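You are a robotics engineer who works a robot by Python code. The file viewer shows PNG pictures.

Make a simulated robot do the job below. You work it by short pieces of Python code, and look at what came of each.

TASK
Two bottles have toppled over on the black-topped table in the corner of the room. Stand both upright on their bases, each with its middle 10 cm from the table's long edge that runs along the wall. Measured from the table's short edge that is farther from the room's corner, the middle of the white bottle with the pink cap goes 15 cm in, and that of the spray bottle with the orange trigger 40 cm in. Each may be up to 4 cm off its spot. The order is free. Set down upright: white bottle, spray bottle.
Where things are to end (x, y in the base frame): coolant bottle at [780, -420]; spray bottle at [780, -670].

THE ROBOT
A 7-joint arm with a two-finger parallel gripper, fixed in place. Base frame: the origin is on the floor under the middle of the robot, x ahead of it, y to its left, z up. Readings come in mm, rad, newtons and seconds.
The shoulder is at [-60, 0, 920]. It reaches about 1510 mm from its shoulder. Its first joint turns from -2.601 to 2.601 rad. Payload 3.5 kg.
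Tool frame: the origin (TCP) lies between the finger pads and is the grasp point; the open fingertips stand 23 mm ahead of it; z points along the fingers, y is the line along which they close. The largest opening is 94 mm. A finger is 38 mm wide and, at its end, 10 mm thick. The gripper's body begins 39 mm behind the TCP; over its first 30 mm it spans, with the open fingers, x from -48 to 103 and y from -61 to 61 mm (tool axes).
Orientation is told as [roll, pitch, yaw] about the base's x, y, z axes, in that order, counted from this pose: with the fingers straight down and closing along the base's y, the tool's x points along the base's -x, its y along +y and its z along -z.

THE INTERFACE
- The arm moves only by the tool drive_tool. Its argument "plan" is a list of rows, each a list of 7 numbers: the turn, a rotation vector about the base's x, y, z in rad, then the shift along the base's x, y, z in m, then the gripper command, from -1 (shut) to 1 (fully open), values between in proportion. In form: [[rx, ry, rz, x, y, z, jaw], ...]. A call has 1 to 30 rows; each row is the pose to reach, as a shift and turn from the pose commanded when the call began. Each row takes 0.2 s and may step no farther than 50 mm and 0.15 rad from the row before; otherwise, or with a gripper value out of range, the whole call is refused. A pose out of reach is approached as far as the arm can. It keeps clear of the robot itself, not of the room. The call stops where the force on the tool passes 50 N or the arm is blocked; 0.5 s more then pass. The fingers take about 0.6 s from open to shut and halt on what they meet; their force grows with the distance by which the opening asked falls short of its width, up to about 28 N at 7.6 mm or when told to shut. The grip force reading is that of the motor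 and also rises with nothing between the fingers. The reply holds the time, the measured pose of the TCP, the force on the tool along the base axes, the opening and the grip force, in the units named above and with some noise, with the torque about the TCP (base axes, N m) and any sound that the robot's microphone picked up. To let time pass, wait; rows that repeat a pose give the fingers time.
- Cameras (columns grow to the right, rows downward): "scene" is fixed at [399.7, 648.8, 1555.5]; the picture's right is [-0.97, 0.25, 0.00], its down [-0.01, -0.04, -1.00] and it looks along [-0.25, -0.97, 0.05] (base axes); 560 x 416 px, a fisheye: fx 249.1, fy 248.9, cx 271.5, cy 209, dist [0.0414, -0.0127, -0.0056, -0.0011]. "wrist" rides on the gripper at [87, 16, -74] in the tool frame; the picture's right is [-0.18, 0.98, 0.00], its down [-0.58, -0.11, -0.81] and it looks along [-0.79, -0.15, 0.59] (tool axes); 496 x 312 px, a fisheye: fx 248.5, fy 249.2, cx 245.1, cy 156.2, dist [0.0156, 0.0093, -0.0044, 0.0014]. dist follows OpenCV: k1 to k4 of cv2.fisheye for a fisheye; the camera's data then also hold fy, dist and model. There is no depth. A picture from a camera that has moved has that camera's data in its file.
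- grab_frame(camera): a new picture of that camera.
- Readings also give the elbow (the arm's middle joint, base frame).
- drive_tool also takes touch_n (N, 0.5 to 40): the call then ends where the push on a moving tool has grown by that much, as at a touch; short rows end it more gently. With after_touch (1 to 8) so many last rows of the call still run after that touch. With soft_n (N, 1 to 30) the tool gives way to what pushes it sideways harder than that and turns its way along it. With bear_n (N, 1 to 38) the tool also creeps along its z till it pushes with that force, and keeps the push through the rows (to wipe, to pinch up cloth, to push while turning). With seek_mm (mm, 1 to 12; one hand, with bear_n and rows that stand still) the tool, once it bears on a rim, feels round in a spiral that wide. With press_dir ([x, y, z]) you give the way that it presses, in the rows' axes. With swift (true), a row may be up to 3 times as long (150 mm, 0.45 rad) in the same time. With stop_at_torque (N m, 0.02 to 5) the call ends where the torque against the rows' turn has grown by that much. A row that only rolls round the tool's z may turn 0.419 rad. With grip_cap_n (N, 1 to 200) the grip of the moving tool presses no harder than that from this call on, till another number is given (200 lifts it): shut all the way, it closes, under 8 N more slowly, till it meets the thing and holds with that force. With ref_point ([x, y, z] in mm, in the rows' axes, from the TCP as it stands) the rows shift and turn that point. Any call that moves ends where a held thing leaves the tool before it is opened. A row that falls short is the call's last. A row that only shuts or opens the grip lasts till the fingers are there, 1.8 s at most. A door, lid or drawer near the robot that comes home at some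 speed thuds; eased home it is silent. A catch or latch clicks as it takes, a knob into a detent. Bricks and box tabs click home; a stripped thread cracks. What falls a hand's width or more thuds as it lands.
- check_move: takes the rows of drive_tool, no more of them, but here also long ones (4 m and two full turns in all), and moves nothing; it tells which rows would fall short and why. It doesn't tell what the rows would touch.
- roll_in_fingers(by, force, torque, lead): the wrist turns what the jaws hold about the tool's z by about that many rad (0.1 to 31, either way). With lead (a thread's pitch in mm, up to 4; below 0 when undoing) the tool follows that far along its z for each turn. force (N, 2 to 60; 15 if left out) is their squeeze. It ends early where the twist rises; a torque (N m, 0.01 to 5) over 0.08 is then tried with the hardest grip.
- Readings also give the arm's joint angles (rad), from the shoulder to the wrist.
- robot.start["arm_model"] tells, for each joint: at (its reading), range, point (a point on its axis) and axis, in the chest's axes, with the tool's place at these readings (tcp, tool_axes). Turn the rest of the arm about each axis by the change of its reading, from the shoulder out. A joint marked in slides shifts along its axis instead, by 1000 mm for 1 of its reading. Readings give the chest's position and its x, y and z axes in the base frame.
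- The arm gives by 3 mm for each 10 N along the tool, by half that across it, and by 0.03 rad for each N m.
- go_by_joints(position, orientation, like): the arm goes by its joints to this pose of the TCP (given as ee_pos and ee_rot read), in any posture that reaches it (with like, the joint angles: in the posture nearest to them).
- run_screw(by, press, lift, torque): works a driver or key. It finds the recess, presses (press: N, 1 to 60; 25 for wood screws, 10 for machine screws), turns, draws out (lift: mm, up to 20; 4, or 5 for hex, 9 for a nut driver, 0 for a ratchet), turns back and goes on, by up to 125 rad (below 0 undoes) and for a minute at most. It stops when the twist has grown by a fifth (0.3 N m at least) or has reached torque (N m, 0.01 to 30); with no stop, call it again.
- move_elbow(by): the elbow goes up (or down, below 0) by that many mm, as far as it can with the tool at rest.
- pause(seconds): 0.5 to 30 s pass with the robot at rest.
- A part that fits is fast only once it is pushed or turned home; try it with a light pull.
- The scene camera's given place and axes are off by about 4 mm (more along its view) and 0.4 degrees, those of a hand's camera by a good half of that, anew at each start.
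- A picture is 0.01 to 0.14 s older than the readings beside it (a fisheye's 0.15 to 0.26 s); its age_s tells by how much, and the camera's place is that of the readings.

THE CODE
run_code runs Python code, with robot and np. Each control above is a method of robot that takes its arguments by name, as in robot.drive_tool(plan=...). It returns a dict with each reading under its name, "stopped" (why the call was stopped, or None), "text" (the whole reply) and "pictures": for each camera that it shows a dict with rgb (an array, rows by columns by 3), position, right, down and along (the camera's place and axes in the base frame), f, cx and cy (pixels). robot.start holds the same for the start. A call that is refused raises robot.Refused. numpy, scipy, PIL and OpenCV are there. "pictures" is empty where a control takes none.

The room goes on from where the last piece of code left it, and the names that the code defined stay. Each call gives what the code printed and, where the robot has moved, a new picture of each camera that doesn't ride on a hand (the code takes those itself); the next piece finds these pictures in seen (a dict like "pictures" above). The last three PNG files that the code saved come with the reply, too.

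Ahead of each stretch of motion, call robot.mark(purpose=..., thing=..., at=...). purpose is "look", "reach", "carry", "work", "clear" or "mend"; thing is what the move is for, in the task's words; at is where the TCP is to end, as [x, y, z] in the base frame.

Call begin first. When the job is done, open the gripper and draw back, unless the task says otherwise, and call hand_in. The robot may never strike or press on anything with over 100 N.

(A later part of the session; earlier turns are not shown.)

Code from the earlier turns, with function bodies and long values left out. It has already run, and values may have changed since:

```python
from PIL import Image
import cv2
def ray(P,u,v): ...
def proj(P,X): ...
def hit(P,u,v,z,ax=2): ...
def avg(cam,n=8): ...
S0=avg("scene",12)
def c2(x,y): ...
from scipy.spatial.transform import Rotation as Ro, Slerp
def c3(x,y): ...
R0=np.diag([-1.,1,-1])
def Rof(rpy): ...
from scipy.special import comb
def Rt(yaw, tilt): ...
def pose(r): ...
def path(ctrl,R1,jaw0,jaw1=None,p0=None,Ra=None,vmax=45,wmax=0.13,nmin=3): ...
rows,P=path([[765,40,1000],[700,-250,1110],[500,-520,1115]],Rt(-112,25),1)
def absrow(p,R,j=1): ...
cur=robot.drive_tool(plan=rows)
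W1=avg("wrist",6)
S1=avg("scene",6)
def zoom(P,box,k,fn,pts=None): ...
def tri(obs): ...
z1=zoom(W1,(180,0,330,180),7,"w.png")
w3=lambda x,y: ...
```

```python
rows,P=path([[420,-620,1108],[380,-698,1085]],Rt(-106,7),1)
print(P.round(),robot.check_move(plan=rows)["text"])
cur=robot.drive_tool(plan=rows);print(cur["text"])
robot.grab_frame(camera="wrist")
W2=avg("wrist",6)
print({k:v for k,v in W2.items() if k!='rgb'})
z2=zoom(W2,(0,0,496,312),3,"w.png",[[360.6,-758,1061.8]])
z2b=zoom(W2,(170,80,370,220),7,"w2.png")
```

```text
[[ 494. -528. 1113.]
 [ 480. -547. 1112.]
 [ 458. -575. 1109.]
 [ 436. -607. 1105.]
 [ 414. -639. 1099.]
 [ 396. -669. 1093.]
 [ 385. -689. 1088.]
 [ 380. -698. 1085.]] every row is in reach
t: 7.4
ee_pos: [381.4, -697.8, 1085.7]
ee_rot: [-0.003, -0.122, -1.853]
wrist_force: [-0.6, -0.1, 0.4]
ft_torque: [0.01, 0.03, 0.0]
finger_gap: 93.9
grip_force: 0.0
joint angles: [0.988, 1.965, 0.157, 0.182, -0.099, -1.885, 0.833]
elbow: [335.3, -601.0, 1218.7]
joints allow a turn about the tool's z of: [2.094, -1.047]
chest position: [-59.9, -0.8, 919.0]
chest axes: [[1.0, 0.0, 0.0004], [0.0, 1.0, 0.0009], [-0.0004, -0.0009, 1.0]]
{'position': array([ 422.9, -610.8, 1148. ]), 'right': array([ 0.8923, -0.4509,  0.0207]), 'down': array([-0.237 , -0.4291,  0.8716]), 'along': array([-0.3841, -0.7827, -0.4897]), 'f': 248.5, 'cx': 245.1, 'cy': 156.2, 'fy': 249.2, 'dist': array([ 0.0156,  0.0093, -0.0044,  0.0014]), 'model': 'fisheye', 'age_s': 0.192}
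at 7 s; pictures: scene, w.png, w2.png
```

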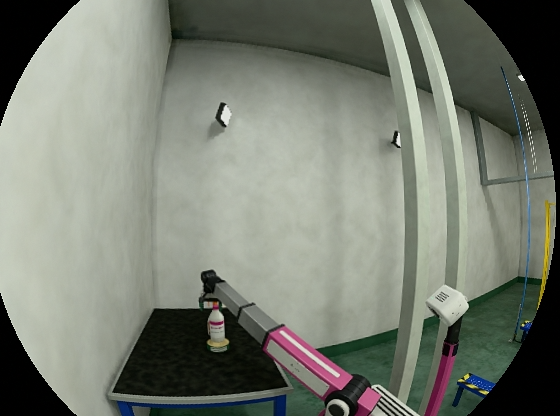

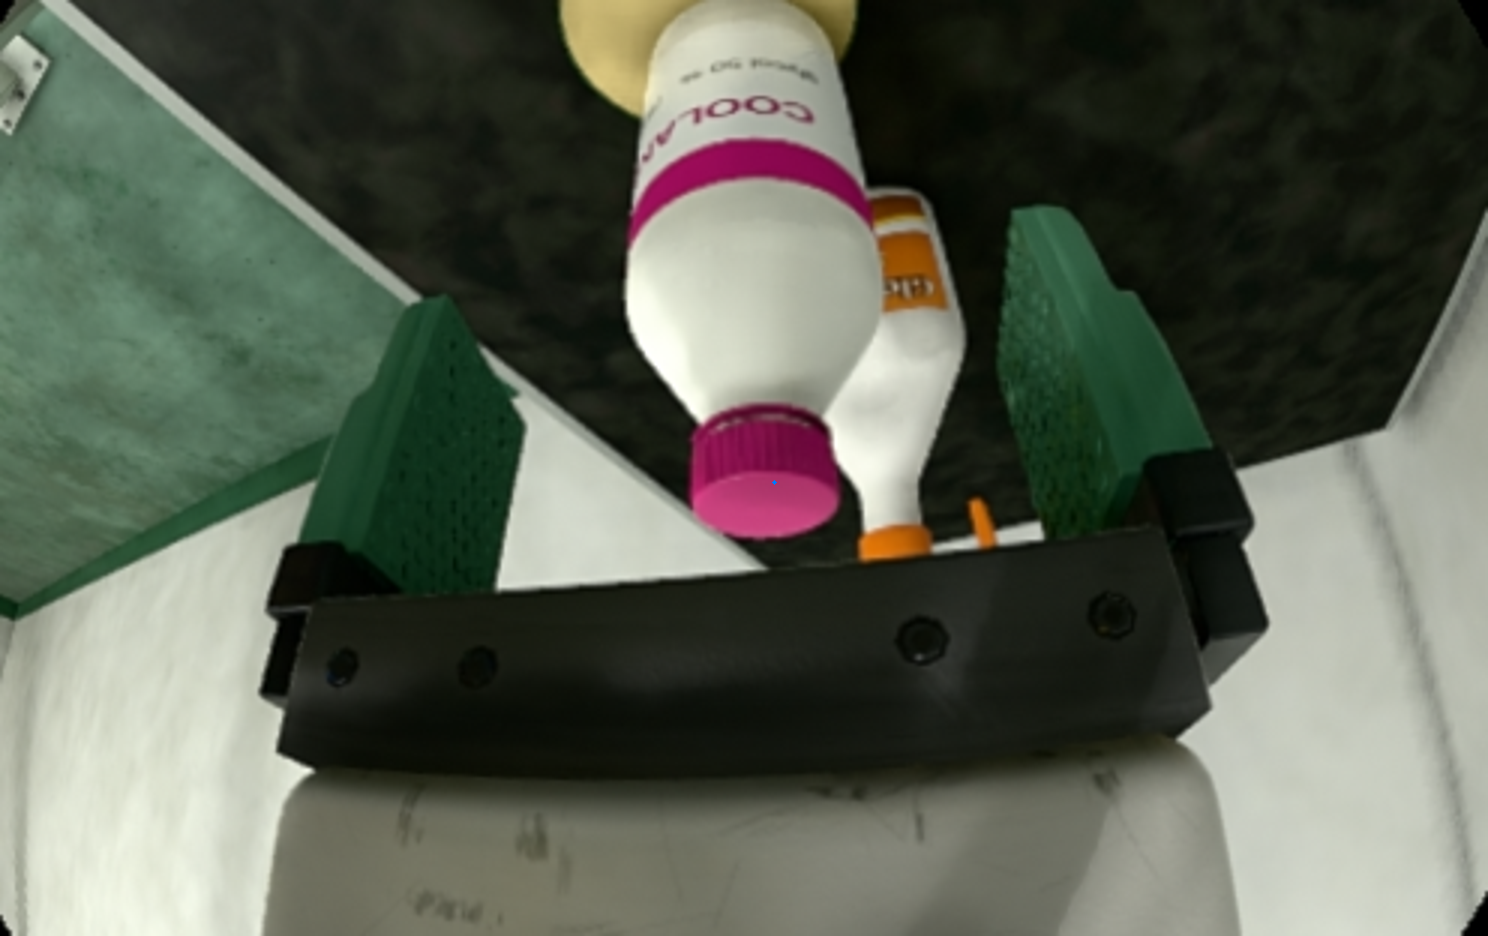

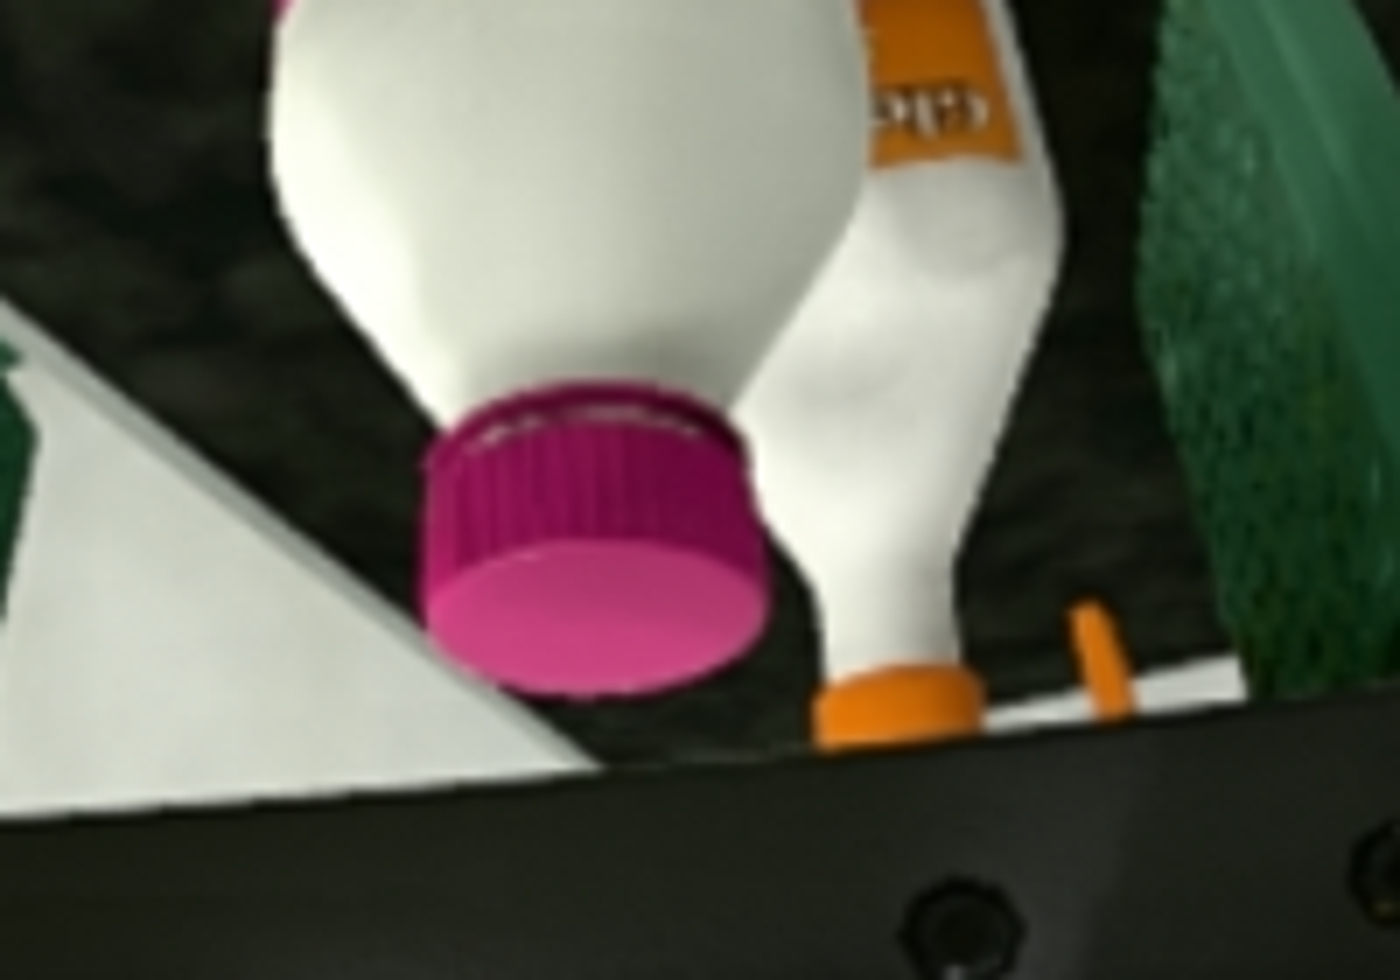

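```python
from scipy.optimize import least_squares
print('cap top',tri([(W1,z1(467,1087)),(W2,z2b(598,622))]))
print('cap top3',tri([(S0,c3(418,335)),(W1,z1(467,1087)),(W2,z2b(598,622))]))
print('trig',tri([(W1,z1(808,958)),(W2,z2b(1085,603))]))
print('label corner',tri([(W1,z1(772,640)),(W2,z2b(1022,161))]),tri([(W1,z1(742,414)),(W2,z2(914,196))]))
print('far left',tri([(W1,w3(1311,281)),(W2,z2(1386,427))]))
def circ(c,r,n=200):
    a=np.linspace(0,2*np.pi,n,endpoint=False);return np.c_[c[0]+r*np.cos(a),c[1]+r*np.sin(a),np.full(n,c[2])]
def fitc(obs,x0):
    def f(x):
        return [ (np.linalg.norm(hit(P,*uv,x[2])[:2]-x[:2])-x[3]) for P,uv in obs]
    def g(x):
        return [np.linalg.norm(proj(P,circ(x[:3],x[3],2000))-uv,axis=1).min()*np.sign(s) for (P,uv),s in zip(obs,f(x))]
    r=least_squares(g,x0,diff_step=1e-4);return r.x.round(1),r.fun.round(1)
obs=[(W2,z2b(*p)) for p in [(427,625),(480,563),(600,540),(720,560),(769,603),(720,668),(590,697),(480,679)]]+[(W1,z1(*p)) for p in [(387,1093),(465,1069),(547,1078),(467,1106)]]
print('cap',fitc(obs,[360,-757,1064,19]))
obs=[(W1,z1(*p)) for p in [(98,265),(150,175),(250,125),(370,112),(480,138),(560,195),(581,250),(565,290),(130,335),(190,375),(245,393)]]+[(W2,z2(*p)) for p in [(561,10),(575,60),(605,95),(638,116),(856,10),(843,58)]]
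print('tin',fitc(obs,[360,-730,840,66]))
obs=[(W1,z1(*p)) for p in [(275,750),(340,708),(470,686),(560,700),(598,722)]]+[(W2,z2(*p)) for p in [(631,245),(680,195),(760,177),(830,194),(874,232)]]
print('band',fitc(obs,[360,-757,970,42]))
```

```text
cap top (array([ 350.2, -776.2, 1058.1]), [array([0.1, 0. ]), array([-0.2, -0.1])])
cap top3 (array([ 358.8, -761. , 1063.2]), [array([ 0.3, -0.3]), array([0. , 0.9]), array([ 2. , -4.5])])
trig (array([ 391.7, -917.1, 1004. ]), [array([-0.3, -0.3]), array([0.5, 0.4])])
label corner (array([ 398.4, -907.5,  902. ]), [array([0.1, 0. ]), array([-0.1, -0. ])]) (array([ 398. , -909.5,  812.9]), [array([-0.9, -0.3]), array([1.2, 0.5])])
far left (array([  857.4, -1438.1,   802.1]), [array([0. , 0.1]), array([-0., -0.])])
cap (array([ 350.4, -776.2, 1058.5,   20. ]), array([-0.2,  0.3,  0.1, -0.1,  0. ,  0. ,  0.2,  0.1, -0.1,  0.3, -0.2,
        0.1]))
tin (array([ 349.4, -743.7,  836.8,   64.3]), array([ 0.6,  0.2, -0.1, -0.3, -0.6,  0. ,  0.5, -0.4, -0.1, -0.4, -0.3,
       -0.1,  0.1, -0.1,  0. ,  0.1,  0.3]))
band (array([ 349.5, -777.1,  972.8,   43. ]), array([ 0.3,  0. ,  0.2, -0.1, -0.3, -0.2,  0.1,  0.1, -0.2,  0.3]))
at 7 s; pictures: none, as the robot has not moved
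```

```python
robot.mark(purpose="reach",thing="white bottle with the pink cap",at=[351,-776,1055])
rows,P=path([[358,-752,1078],[351,-775.5,1055]],Rt(-102,0),1,0.5,vmax=25)
print(P.round(),robot.check_move(plan=rows)["text"])
cur=robot.drive_tool(plan=rows);print(cur["text"])
robot.grab_frame(camera="wrist")
W3=avg("wrist",6)
p,R=pose(cur);g=cur['finger_gap']/2
tips=[p+R@np.array([a,b,23]) for a in(-19,19) for b in (-g,g)]
z3=zoom(W3,(0,0,496,312),3,"w.png",np.r_[circ([350.4,-776.2,1058.5],20,40),tips])
```

```text
[[ 379. -704. 1085.]
 [ 373. -718. 1082.]
 [ 364. -738. 1076.]
 [ 357. -759. 1067.]
 [ 353. -771. 1059.]
 [ 351. -776. 1055.]] every row is in reach
t: 9.2
ee_pos: [349.6, -777.2, 1055.1]
ee_rot: [0.004, -0.006, -1.784]
wrist_force: [-0.5, -0.2, -0.3]
ft_torque: [-0.02, 0.0, -0.02]
finger_gap: 69.4
grip_force: 0.1
joint angles: [1.084, 1.909, 0.183, 0.206, -0.002, -1.904, 0.698]
elbow: [304.8, -691.8, 1195.7]
joints allow a turn about the tool's z of: [2.269, -0.524]
chest position: [-59.9, -1.0, 919.0]
chest axes: [[1.0, -0.0001, 0.0005], [0.0001, 1.0, 0.0011], [-0.0005, -0.0011, 1.0]]
at 9 s; pictures: scene, w.png
```

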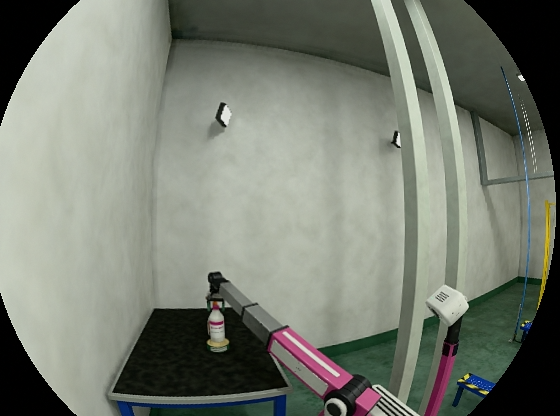

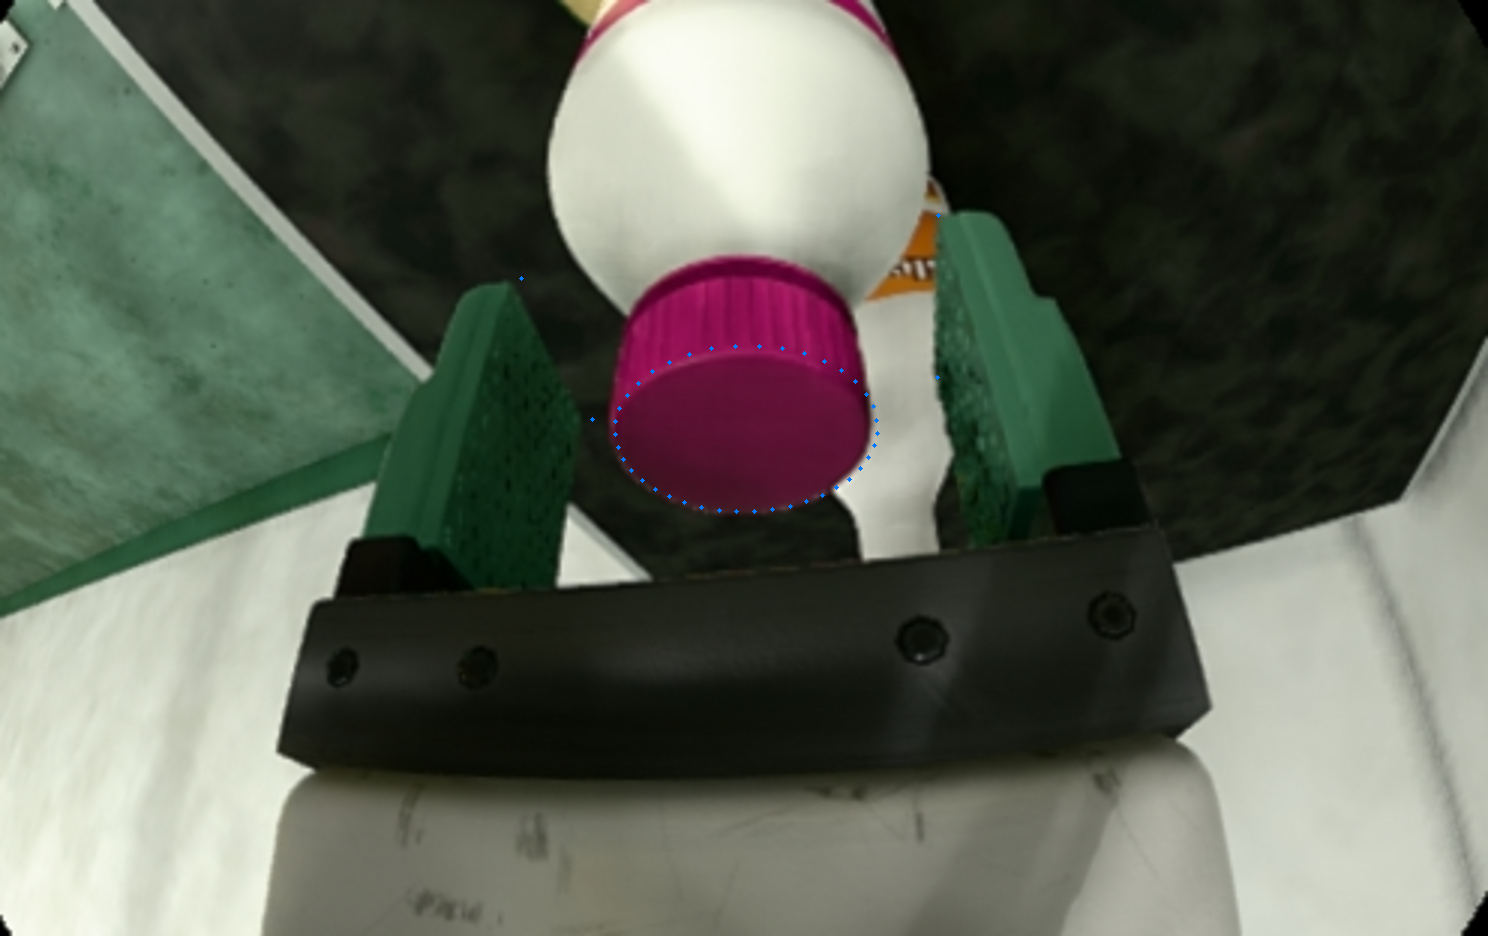

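```python
cur=robot.drive_tool(plan=[[0,0,0,0,0,0,-1]]);print(cur["text"])
if 33<cur['finger_gap']<44:
    robot.mark(purpose="carry",thing="white bottle with the pink cap",at=[780,-420,1017])
    cur=robot.drive_tool(plan=[[0,0,0,0,0,z,-1] for z in (.004,.012,.021,.026)]);print(cur["text"])
robot.grab_frame(camera="wrist")
W4=avg("wrist",3)
p4,R4=pose(cur)
z4=zoom(W4,(0,0,496,312),3,"w.png",circ(np.array([350.4,-776.2,1058.5])+p4-p,20,40))
S4=avg("scene",3);zoom(S4,(150,250,300,380),8,"s.png")
```

```text
t: 10.5
ee_pos: [349.4, -776.9, 1055.2]
ee_rot: [0.002, -0.004, -1.784]
wrist_force: [-0.2, 0.1, -2.1]
mean force: [0.39, 0.12, -0.33]
ft_torque: [-0.06, 0.07, 0.02]
finger_gap: 38.4
grip_force: 27.7
joint angles: [1.084, 1.909, 0.183, 0.206, -0.003, -1.904, 0.698]
elbow: [306.5, -692.0, 1195.9]
joints allow a turn about the tool's z of: [2.269, -0.524]
chest position: [-59.9, -1.0, 919.8]
chest axes: [[1.0, 0.0, 0.0004], [0.0, 1.0, 0.0012], [-0.0004, -0.0012, 1.0]]
t: 11.8
ee_pos: [348.7, -777.7, 1081.1]
ee_rot: [0.004, -0.004, -1.784]
wrist_force: [-0.2, -0.1, -4.6]
ft_torque: [-0.05, 0.02, -0.02]
finger_gap: 38.4
grip_force: 28.1
joint angles: [1.086, 1.937, 0.187, 0.209, 0.0, -1.932, 0.698]
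elbow: [303.6, -688.0, 1223.9]
joints allow a turn about the tool's z of: [2.269, -0.349]
chest position: [-59.9, -1.1, 919.7]
chest axes: [[1.0, 0.0, 0.0004], [0.0, 1.0, 0.0013], [-0.0004, -0.0013, 1.0]]
at 12 s; pictures: scene, w.png, s.png
```

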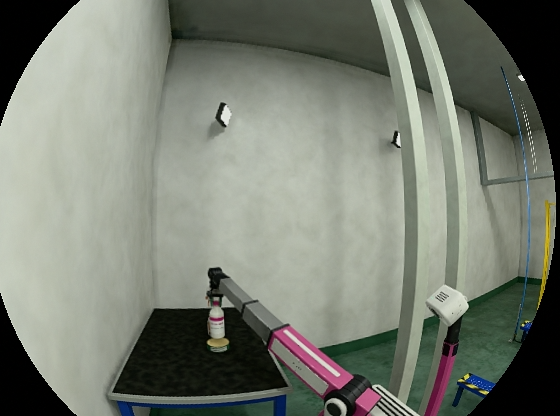

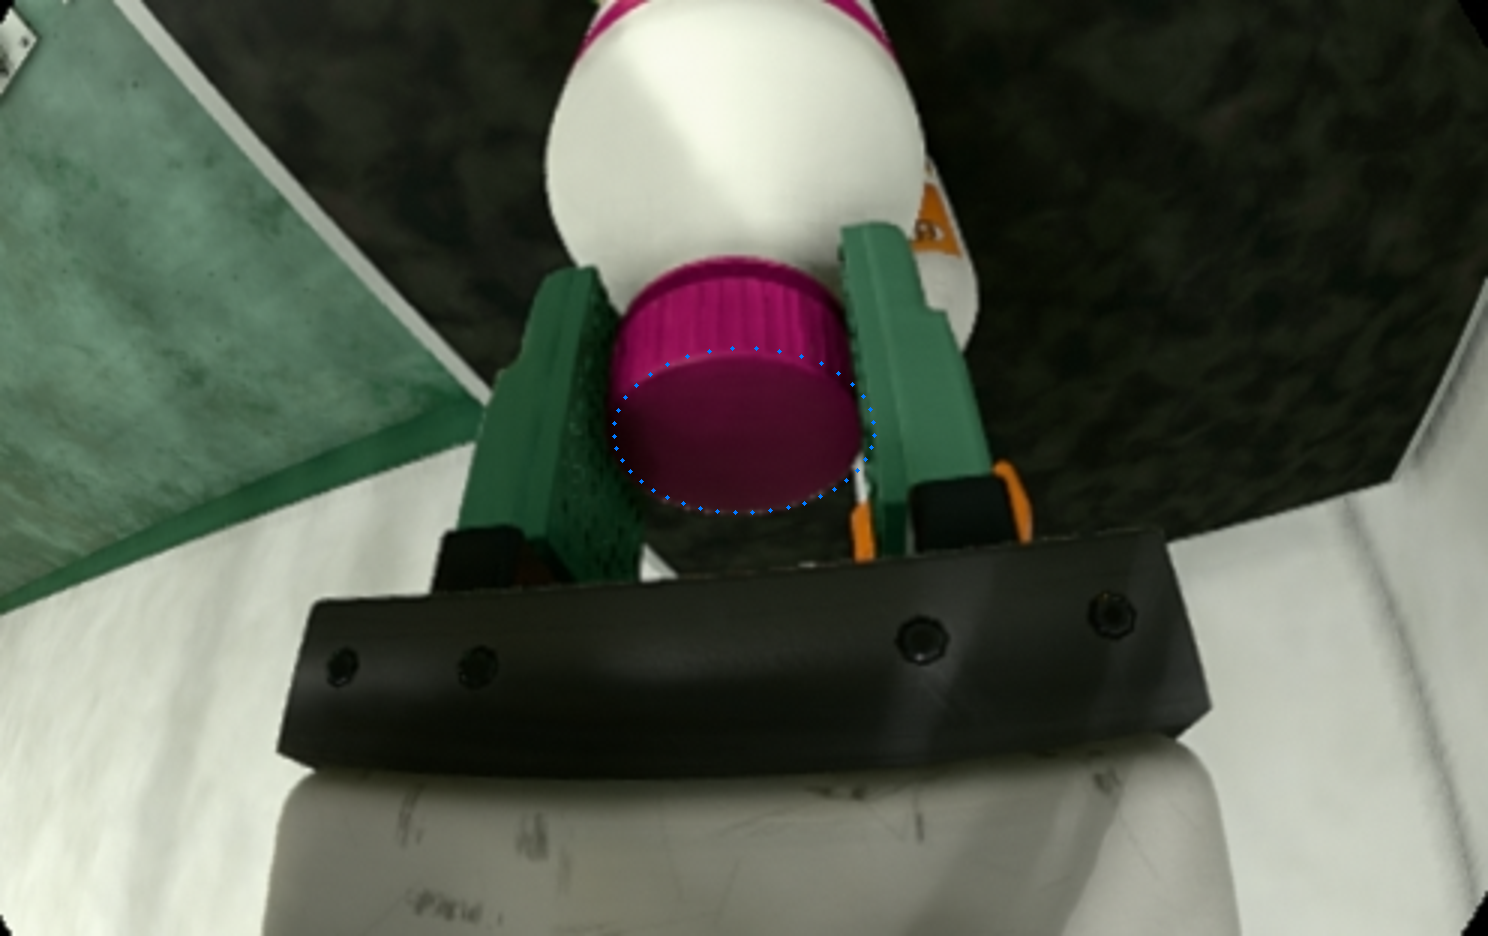

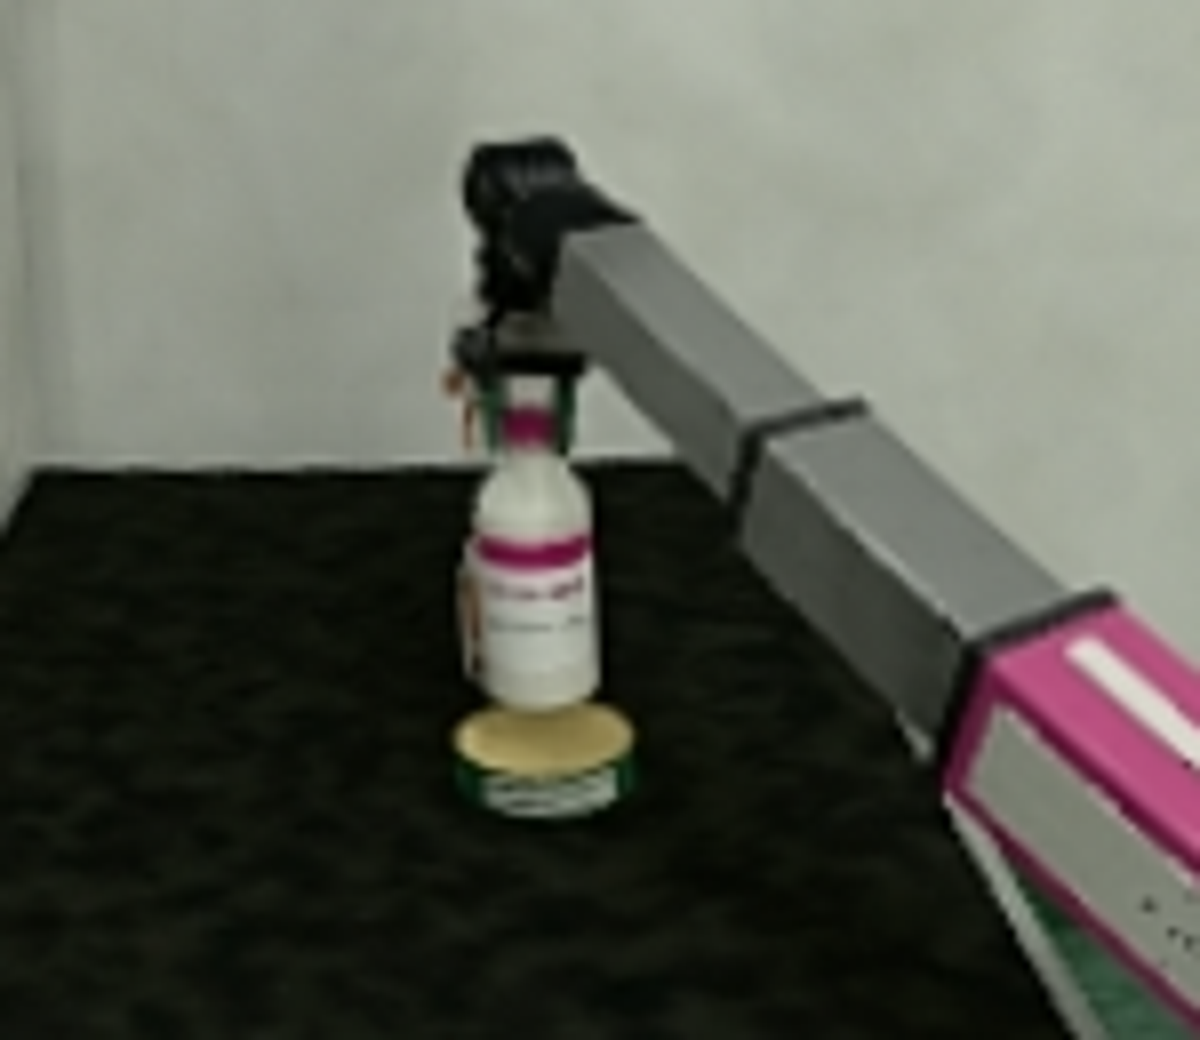

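```python
for z in (790,795,800,805): print(z,[np.linalg.norm(hit(W1,*z1(*q),z)[:2]-[349.4,-743.7]).round(1) for q in [(385,15),(450,28),(520,68)]])
print('corner',tri([(W1,w3(1311,281)),(W2,z2(1386,427)),(W3,z3(1400,498)),(W4,z4(1391,479))]))
rows,P=path([[520,-690,1086],[740,-460,1065],[780,-420,1034]],Rt(-55,0),-1,vmax=38)
ck=robot.check_move(plan=rows)["text"];print(P.round(),ck)
if ck.startswith("every"):
    cur=robot.drive_tool(plan=rows);print(cur["text"])
    robot.grab_frame(camera="wrist")
    W5=avg("wrist",3);z5=zoom(W5,(0,0,496,312),3,"w.png")
    S5=avg("scene",5);z5s=zoom(S5,(90,260,300,416),7,"s.png")
```

```text
790 [np.float64(54.2), np.float64(56.3), np.float64(59.6)]
795 [np.float64(58.6), np.float64(60.0), np.float64(61.6)]
800 [np.float64(63.1), np.float64(63.8), np.float64(64.0)]
805 [np.float64(67.6), np.float64(67.8), np.float64(66.6)]
corner (array([  859.2, -1443.6,   800.3]), [array([0.1, 0. ]), array([-0.2,  0.1]), array([ 0. , -0.3]), array([0.1, 0.1])])
[[ 357. -773. 1081.]
 [ 376. -763. 1082.]
 [ 405. -745. 1082.]
 [ 435. -725. 1081.]
 [ 465. -704. 1081.]
 [ 494. -682. 1080.]
 [ 522. -659. 1078.]
 [ 550. -636. 1076.]
 [ 578. -613. 1074.]
 [ 605. -589. 1072.]
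 [ 632. -564. 1069.]
 [ 658. -540. 1066.]
 [ 684. -515. 1062.]
 [ 710. -490. 1057.]
 [ 736. -465. 1051.]
 [ 759. -441. 1044.]
 [ 774. -426. 1038.]
 [ 780. -420. 1034.]] every row is in reach
t: 16.3
ee_pos: [779.5, -418.4, 1036.7]
ee_rot: [-0.004, 0.0, -0.956]
wrist_force: [-0.5, 0.2, -5.1]
ft_torque: [-0.01, 0.02, -0.02]
finger_gap: 38.4
grip_force: 28.0
joint angles: [0.461, 1.869, 0.211, 0.23, -0.003, -1.871, 0.494]
elbow: [692.5, -377.0, 1183.6]
joints allow a turn about the tool's z of: [2.443, -3.491]
chest position: [-60.3, -0.6, 918.8]
chest axes: [[1.0, 0.0001, 0.0001], [-0.0001, 1.0, 0.0006], [-0.0001, -0.0006, 1.0]]
at 16 s; pictures: scene, w.png, s.png
```

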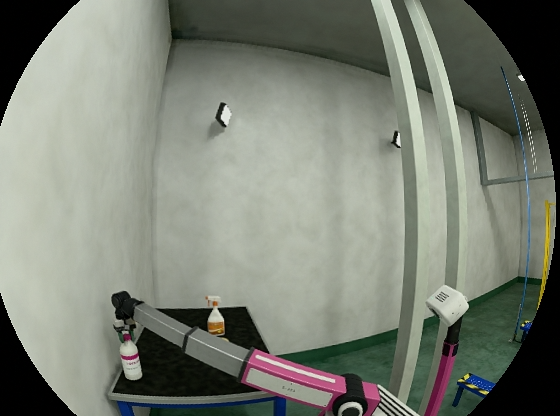

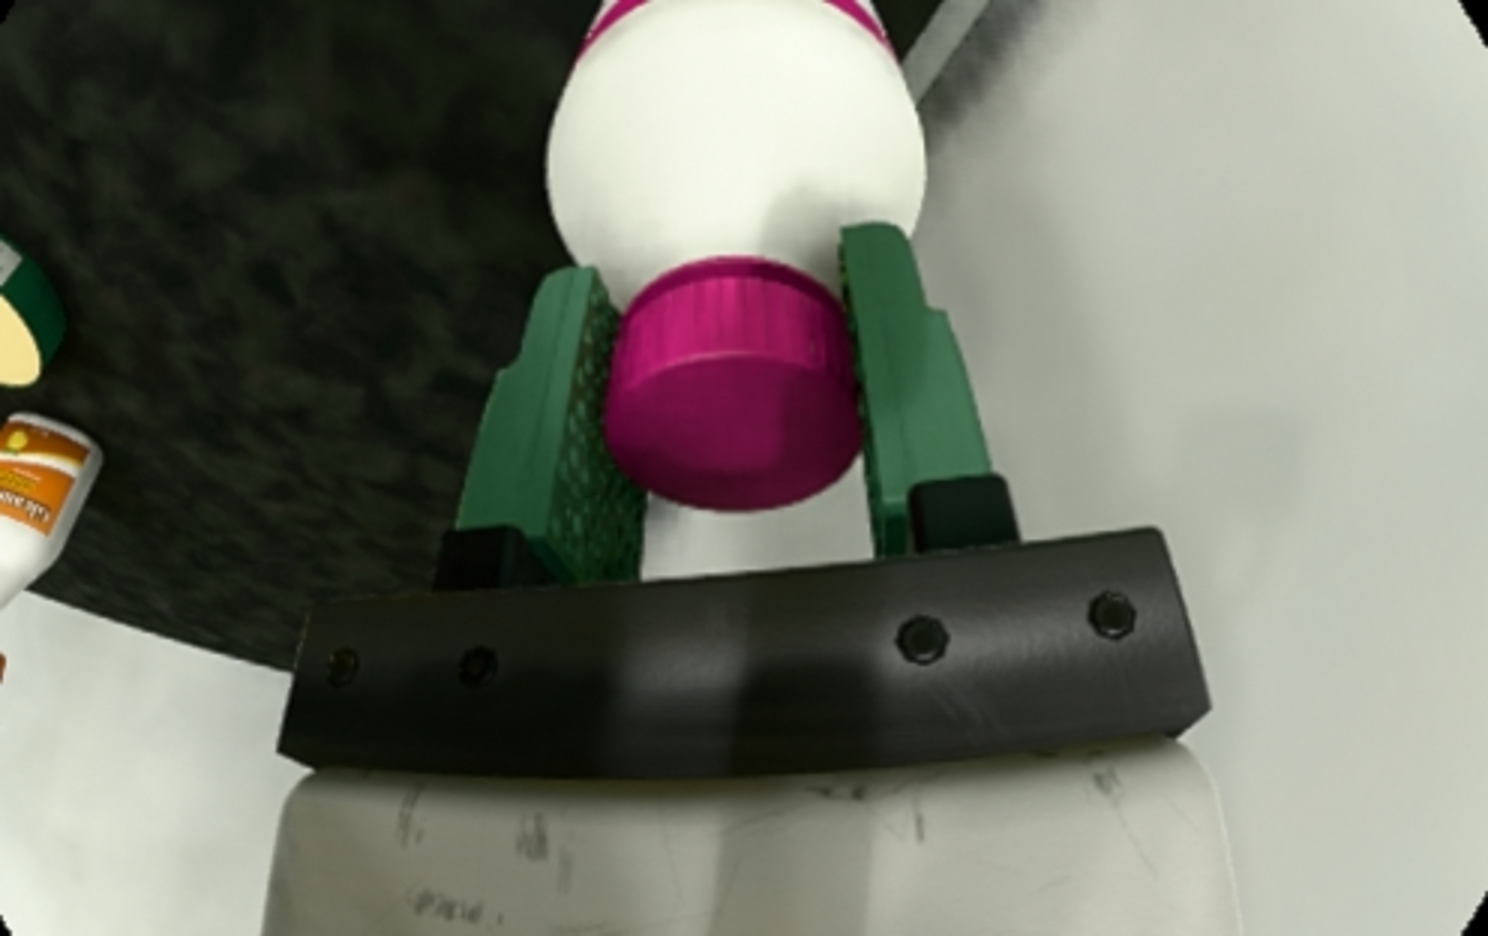

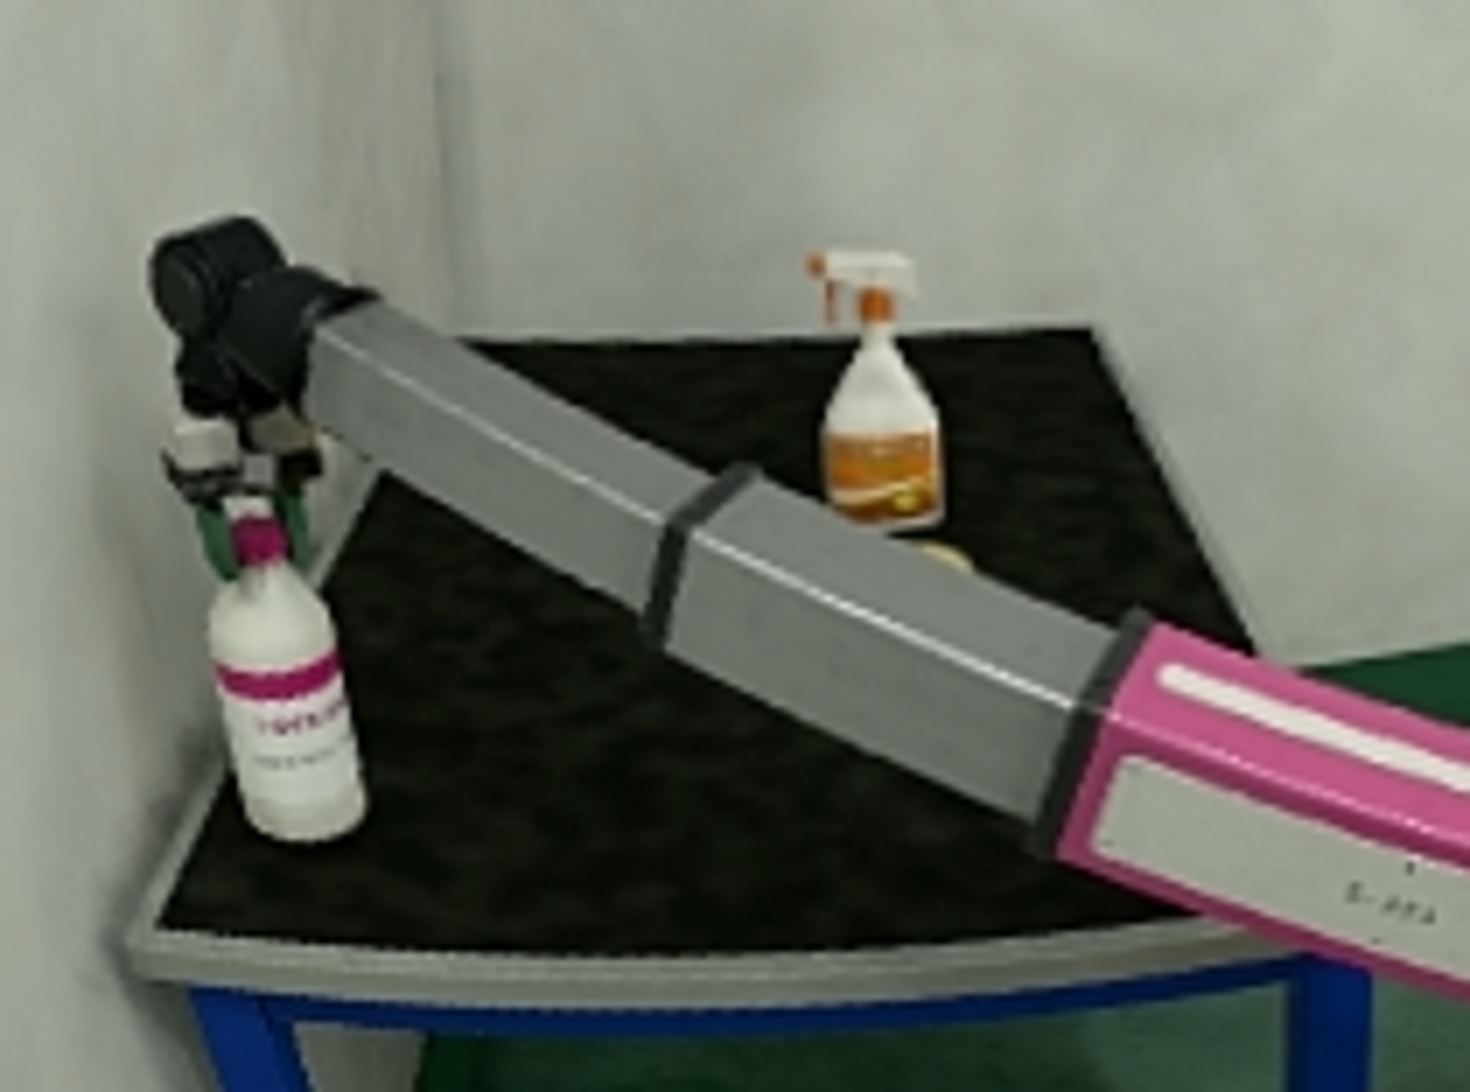

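```python
print('wall-side edge',hit(W5,*z5(985,2),800).round(),hit(W5,*z5(921,100),800).round())
zs=[-.005,-.009,-.012,-.014,-.016,-.0175,-.019,-.0205,-.022,-.0235,-.025,-.0265]
cur=robot.drive_tool(plan=[[0.003,0,0,0,-.001,z,-1] for z in zs],touch_n=3.5);print(cur["text"])
```

```text
wall-side edge [ 876. -380.  800.] [ 878. -434.  800.]
t: 18.1
ee_pos: [780.9, -419.5, 1021.7]
ee_rot: [-0.004, 0.0, -0.956]
wrist_force: [-0.8, 0.7, -4.1]
ft_torque: [0.03, 0.01, 0.02]
finger_gap: 38.4
grip_force: 28.0
joint angles: [0.463, 1.855, 0.209, 0.229, -0.003, -1.857, 0.494]
elbow: [694.6, -374.4, 1167.0]
joints allow a turn about the tool's z of: [2.443, -3.491]
chest position: [-60.3, -0.5, 918.8]
chest axes: [[1.0, 0.0, 0.0001], [0.0, 1.0, 0.0006], [-0.0001, -0.0006, 1.0]]
stopped in row 6: the force on the tool changed by as much as was asked; the commanded pose now lies on the row's line, as far along as the tool got
at 18 s; pictures: scene
```

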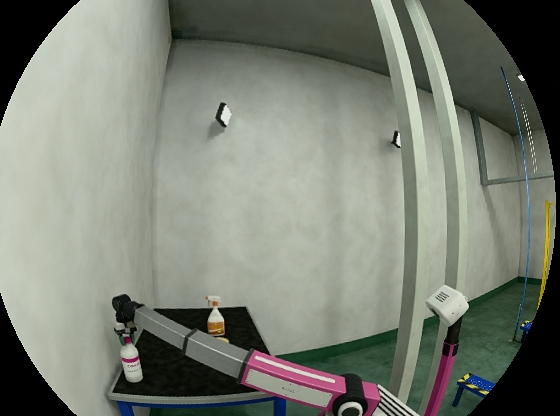

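```python
cur=robot.drive_tool(plan=[[0,0,0,0,0,-.0015,-1]]);print(cur["text"])
# spray head from the wrist views so far
print('trig',tri([(W1,z1(808,958)),(W2,z2b(1085,603)),(W4,z4(1000,463))]))
print('label TL',tri([(W1,z1(772,640)),(W2,z2b(1022,161)),(W4,z4(961,253)),(W5,z5(48,537))]))
print('label BL',tri([(W1,z1(742,414)),(W2,z2(914,196)),(W5,z5(91,447))]))
print('label BR',hit(W5,*z5(13,419),812))
print('collar bottom',tri([(W1,z1(694,1003)),(W2,z2b(898,697))]))
```

```text
t: 18.4
ee_pos: [781.0, -419.1, 1021.7]
ee_rot: [-0.004, 0.0, -0.956]
wrist_force: [-0.3, 0.0, -3.4]
ft_torque: [-0.02, 0.01, 0.0]
finger_gap: 38.4
grip_force: 28.5
joint angles: [0.461, 1.855, 0.209, 0.229, -0.003, -1.857, 0.494]
elbow: [696.3, -375.1, 1164.0]
joints allow a turn about the tool's z of: [2.443, -3.491]
chest position: [-60.3, -0.5, 918.8]
chest axes: [[1.0, 0.0, 0.0001], [0.0, 1.0, 0.0006], [-0.0001, -0.0006, 1.0]]
trig (array([ 391.2, -918.8, 1003.4]), [array([-0.3, -0.3]), array([0.3, 0.6]), array([ 0.3, -0.1])])
label TL (array([ 399.2, -907.5,  902. ]), [array([ 0.4, -0.1]), array([ 0.4, -0.2]), array([0.1, 0.7]), array([-0.4, -0.4])])
label BL (array([ 397.7, -910.7,  811.6]), [array([-0.9, -0.5]), array([1.1, 0.5]), array([-0. ,  0.2])])
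label BR [ 309.21151594 -904.6420786   812.        ]
collar bottom (array([ 349.2, -926.5, 1009.1]), [array([0.2, 0.1]), array([-0.3, -0.2])])
at 18 s; pictures: scene
```

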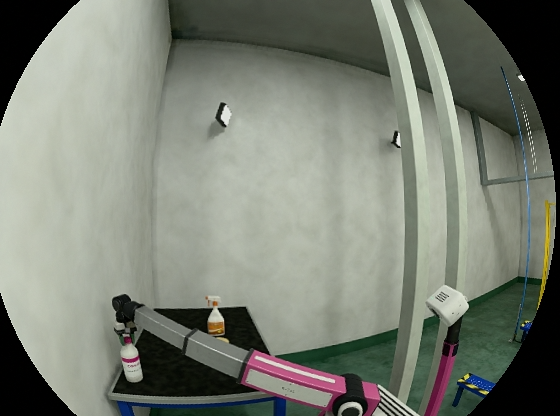

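```python
robot.mark(purpose="clear",thing="white bottle with the pink cap",at=[778,-423,1072])
cur=robot.drive_tool(plan=[[0,0,0,0,0,0,0.55]]);print(cur["text"])
for nm,q in dict(top=(700,1188),back=(583,1090),backtop=(625,1190),bottom=(700,1095),noz=(888,1138),collartop=(697,1060)).items():
    print(nm,hit(W1,*z1(*q),-925,1).round())
robot.grab_frame(camera="wrist")
W6=avg("wrist",3);p6,R6=pose(cur);z6=zoom(W6,(0,0,496,312),3,"w.png",circ([780.5,-419,1025],20,40))
up=[[0,0,0,0,0,z,.55] for z in (.008,.024,.042)]
r2,P=path([[770,-435,1095],[480,-780,1118],[350,-926,1112]],Rt(4,0),.55,p0=p6+[0,0,42],Ra=R6)
rows=up+[r[:5]+[r[5]+.042,r[6]] for r in r2]
print(P.round(),len(rows),robot.check_move(plan=rows)["text"])
```

```text
t: 19.2
ee_pos: [780.3, -418.0, 1020.4]
ee_rot: [0.0, 0.001, -0.958]
wrist_force: [0.1, -0.2, -0.6]
mean force: [-0.18, 0.14, -0.57]
ft_torque: [0.0, -0.01, 0.04]
finger_gap: 73.3
grip_force: 0.0
joint angles: [0.463, 1.854, 0.209, 0.229, 0.0, -1.855, 0.494]
elbow: [695.5, -375.1, 1165.2]
joints allow a turn about the tool's z of: [2.443, -3.491]
chest position: [-60.4, -0.5, 918.8]
chest axes: [[1.0, 0.0, 0.0002], [0.0, 1.0, 0.0005], [-0.0002, -0.0005, 1.0]]
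top [ 345. -925. 1068.]
back [ 307. -925. 1030.]
backtop [ 319. -925. 1065.]
bottom [ 348. -925. 1039.]
noz [ 408. -925. 1063.]
collartop [ 348. -925. 1028.]
[[ 775. -426. 1069.]
 [ 759. -445. 1076.]
 [ 734. -475. 1083.]
 [ 707. -508. 1089.]
 [ 680. -541. 1093.]
 [ 652. -574. 1097.]
 [ 624. -607. 1100.]
 [ 597. -639. 1103.]
 [ 569. -672. 1105.]
 [ 541. -705. 1107.]
 [ 513. -738. 1109.]
 [ 485. -770. 1111.]
 [ 457. -803. 1112.]
 [ 429. -835. 1113.]
 [ 401. -868. 1113.]
 [ 375. -898. 1113.]
 [ 358. -917. 1112.]
 [ 350. -926. 1112.]] 21 would fall short: row 7, 8, 9, 10, 11, 12, 13, 14, 15, 16, 17, 18, 19, 20, 21 (row 7: the arm would meet the robot's body; short by 40.0 mm and 0.052 rad; another posture of the arm reaches the last pose)
at 19 s; pictures: scene, w.png
```

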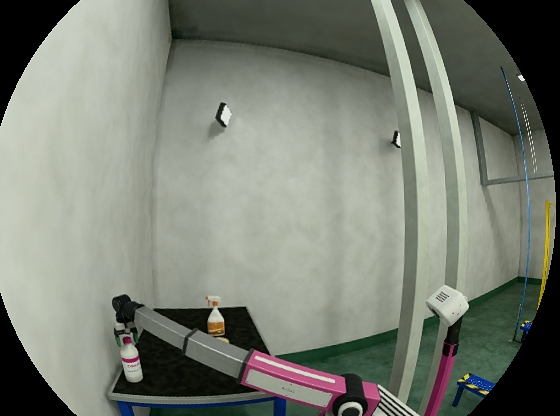

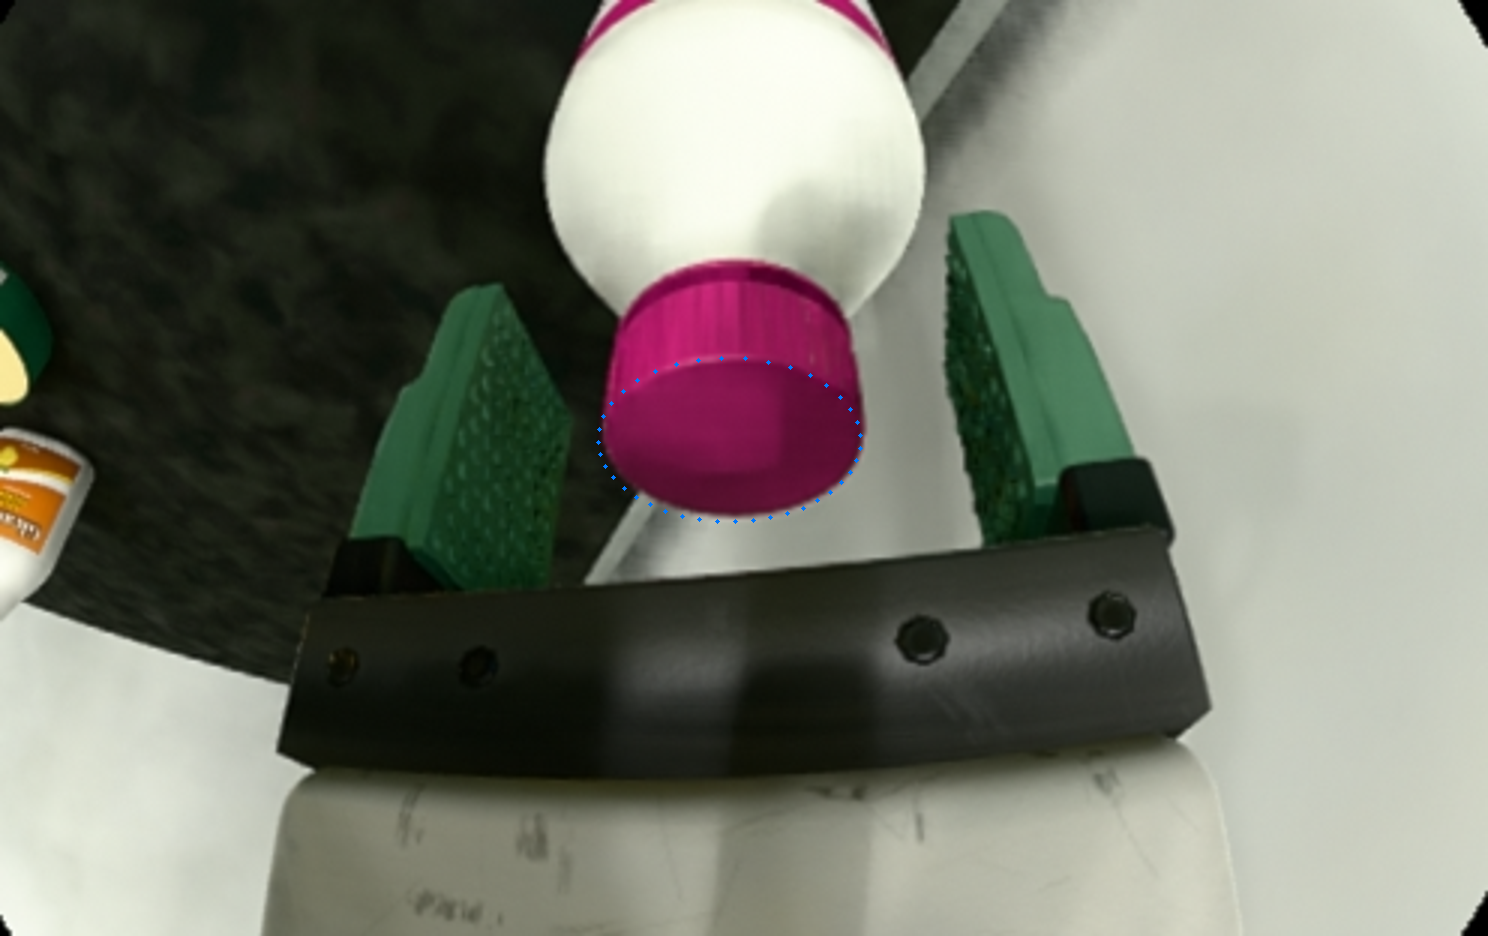

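```python
r2,P=path([[700,-560,1066],[610,-690,1050],[470,-830,1128],[350,-926,1110]],Rt(4,0),.55,p0=p6+[0,0,42],Ra=R6)
rows=up+[r[:5]+[r[5]+.042,r[6]] for r in r2]
ck=robot.check_move(plan=rows)["text"];print(P.round(),len(rows),ck)
if ck.startswith("every"):
    robot.mark(purpose="reach",thing="spray bottle with the orange trigger",at=[350,-926,1060])
    cur=robot.drive_tool(plan=rows);print(cur["text"])
    robot.grab_frame(camera="wrist")
    W7=avg("wrist",6);z7=zoom(W7,(0,0,496,312),3,"w.png",[[349,-926,1068],[408,-925,1063],[307,-925,1030]])
    S7=avg("scene",5);z7s=zoom(S7,(90,260,300,416),7,"s.png")
```

```text
[[ 775. -428. 1063.]
 [ 762. -450. 1063.]
 [ 741. -485. 1063.]
 [ 718. -521. 1064.]
 [ 694. -557. 1065.]
 [ 669. -592. 1067.]
 [ 643. -627. 1070.]
 [ 617. -660. 1074.]
 [ 589. -693. 1079.]
 [ 561. -726. 1084.]
 [ 532. -757. 1091.]
 [ 503. -788. 1097.]
 [ 472. -818. 1103.]
 [ 441. -847. 1108.]
 [ 409. -876. 1112.]
 [ 379. -902. 1112.]
 [ 359. -919. 1111.]
 [ 350. -926. 1110.]] 21 would fall short: row 9, 10, 11, 12, 13, 14, 15, 16, 17, 18, 19, 20, 21 (row 9: the arm would meet the robot's body; short by 41.0 mm and 0.07 rad; another posture of the arm reaches the last pose)
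at 19 s; pictures: scene
```

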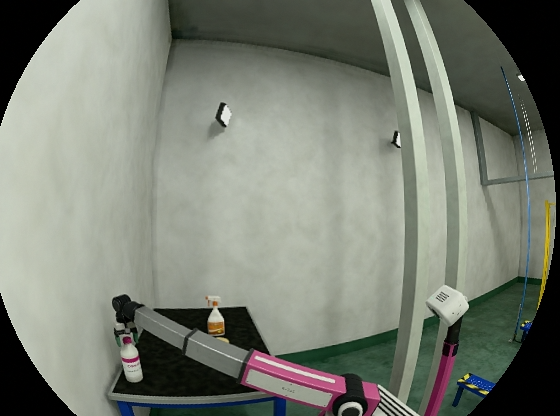

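```python
r2,P=path([[720,-560,1068],[630,-710,1065],[470,-850,1125],[350,-926,1110]],Rt(4,0),.55,p0=p6+[0,0,42],Ra=R6)
tot=np.linalg.norm(r2[-1][:3])
for amp in (5,8,12):
    rr=[]
    for r,q in zip(r2,P):
        s=np.linalg.norm(r[:3])/tot;az=np.arctan2(q[1],q[0]+60)
        lean=Ro.from_rotvec(np.radians(amp)*np.sin(np.pi*s)*np.array([np.sin(az),-np.cos(az),0]))
        rr.append([*map(float,(lean*Ro.from_rotvec(r[:3])).as_rotvec()),r[3],r[4],r[5]+.042,r[6]])
    rows=up+rr
    ck=robot.check_move(plan=rows)["text"];print(amp,len(rows),ck)
    if ck.startswith("every"): break
if ck.startswith("every"):
    robot.mark(purpose="reach",thing="spray bottle with the orange trigger",at=[350,-926,1060])
    cur=robot.drive_tool(plan=rows);print(cur["text"])
    robot.grab_frame(camera="wrist")
    W7=avg("wrist",6);z7=zoom(W7,(0,0,496,312),3,"w.png",[[349,-926,1068],[408,-925,1063],[307,-925,1030]])
    S7=avg("scene",5);z7s=zoom(S7,(90,260,300,416),7,"s.png")
```

```text
5 21 every row is in reach
t: 24.6
ee_pos: [351.5, -924.1, 1108.9]
ee_rot: [-0.001, 0.004, 0.074]
wrist_force: [-1.0, -0.3, 0.2]
ft_torque: [0.03, 0.01, 0.0]
finger_gap: 73.3
grip_force: 0.2
joint angles: [1.152, 1.915, 0.258, 0.276, -0.005, -1.913, -1.227]
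elbow: [315.5, -836.7, 1250.3]
joints allow a turn about the tool's z of: [0.524, -1.745]
chest position: [-60.1, -1.1, 919.0]
chest axes: [[1.0, 0.0, 0.0005], [0.0, 1.0, 0.0013], [-0.0005, -0.0013, 1.0]]
at 25 s; pictures: scene, w.png, s.png
```

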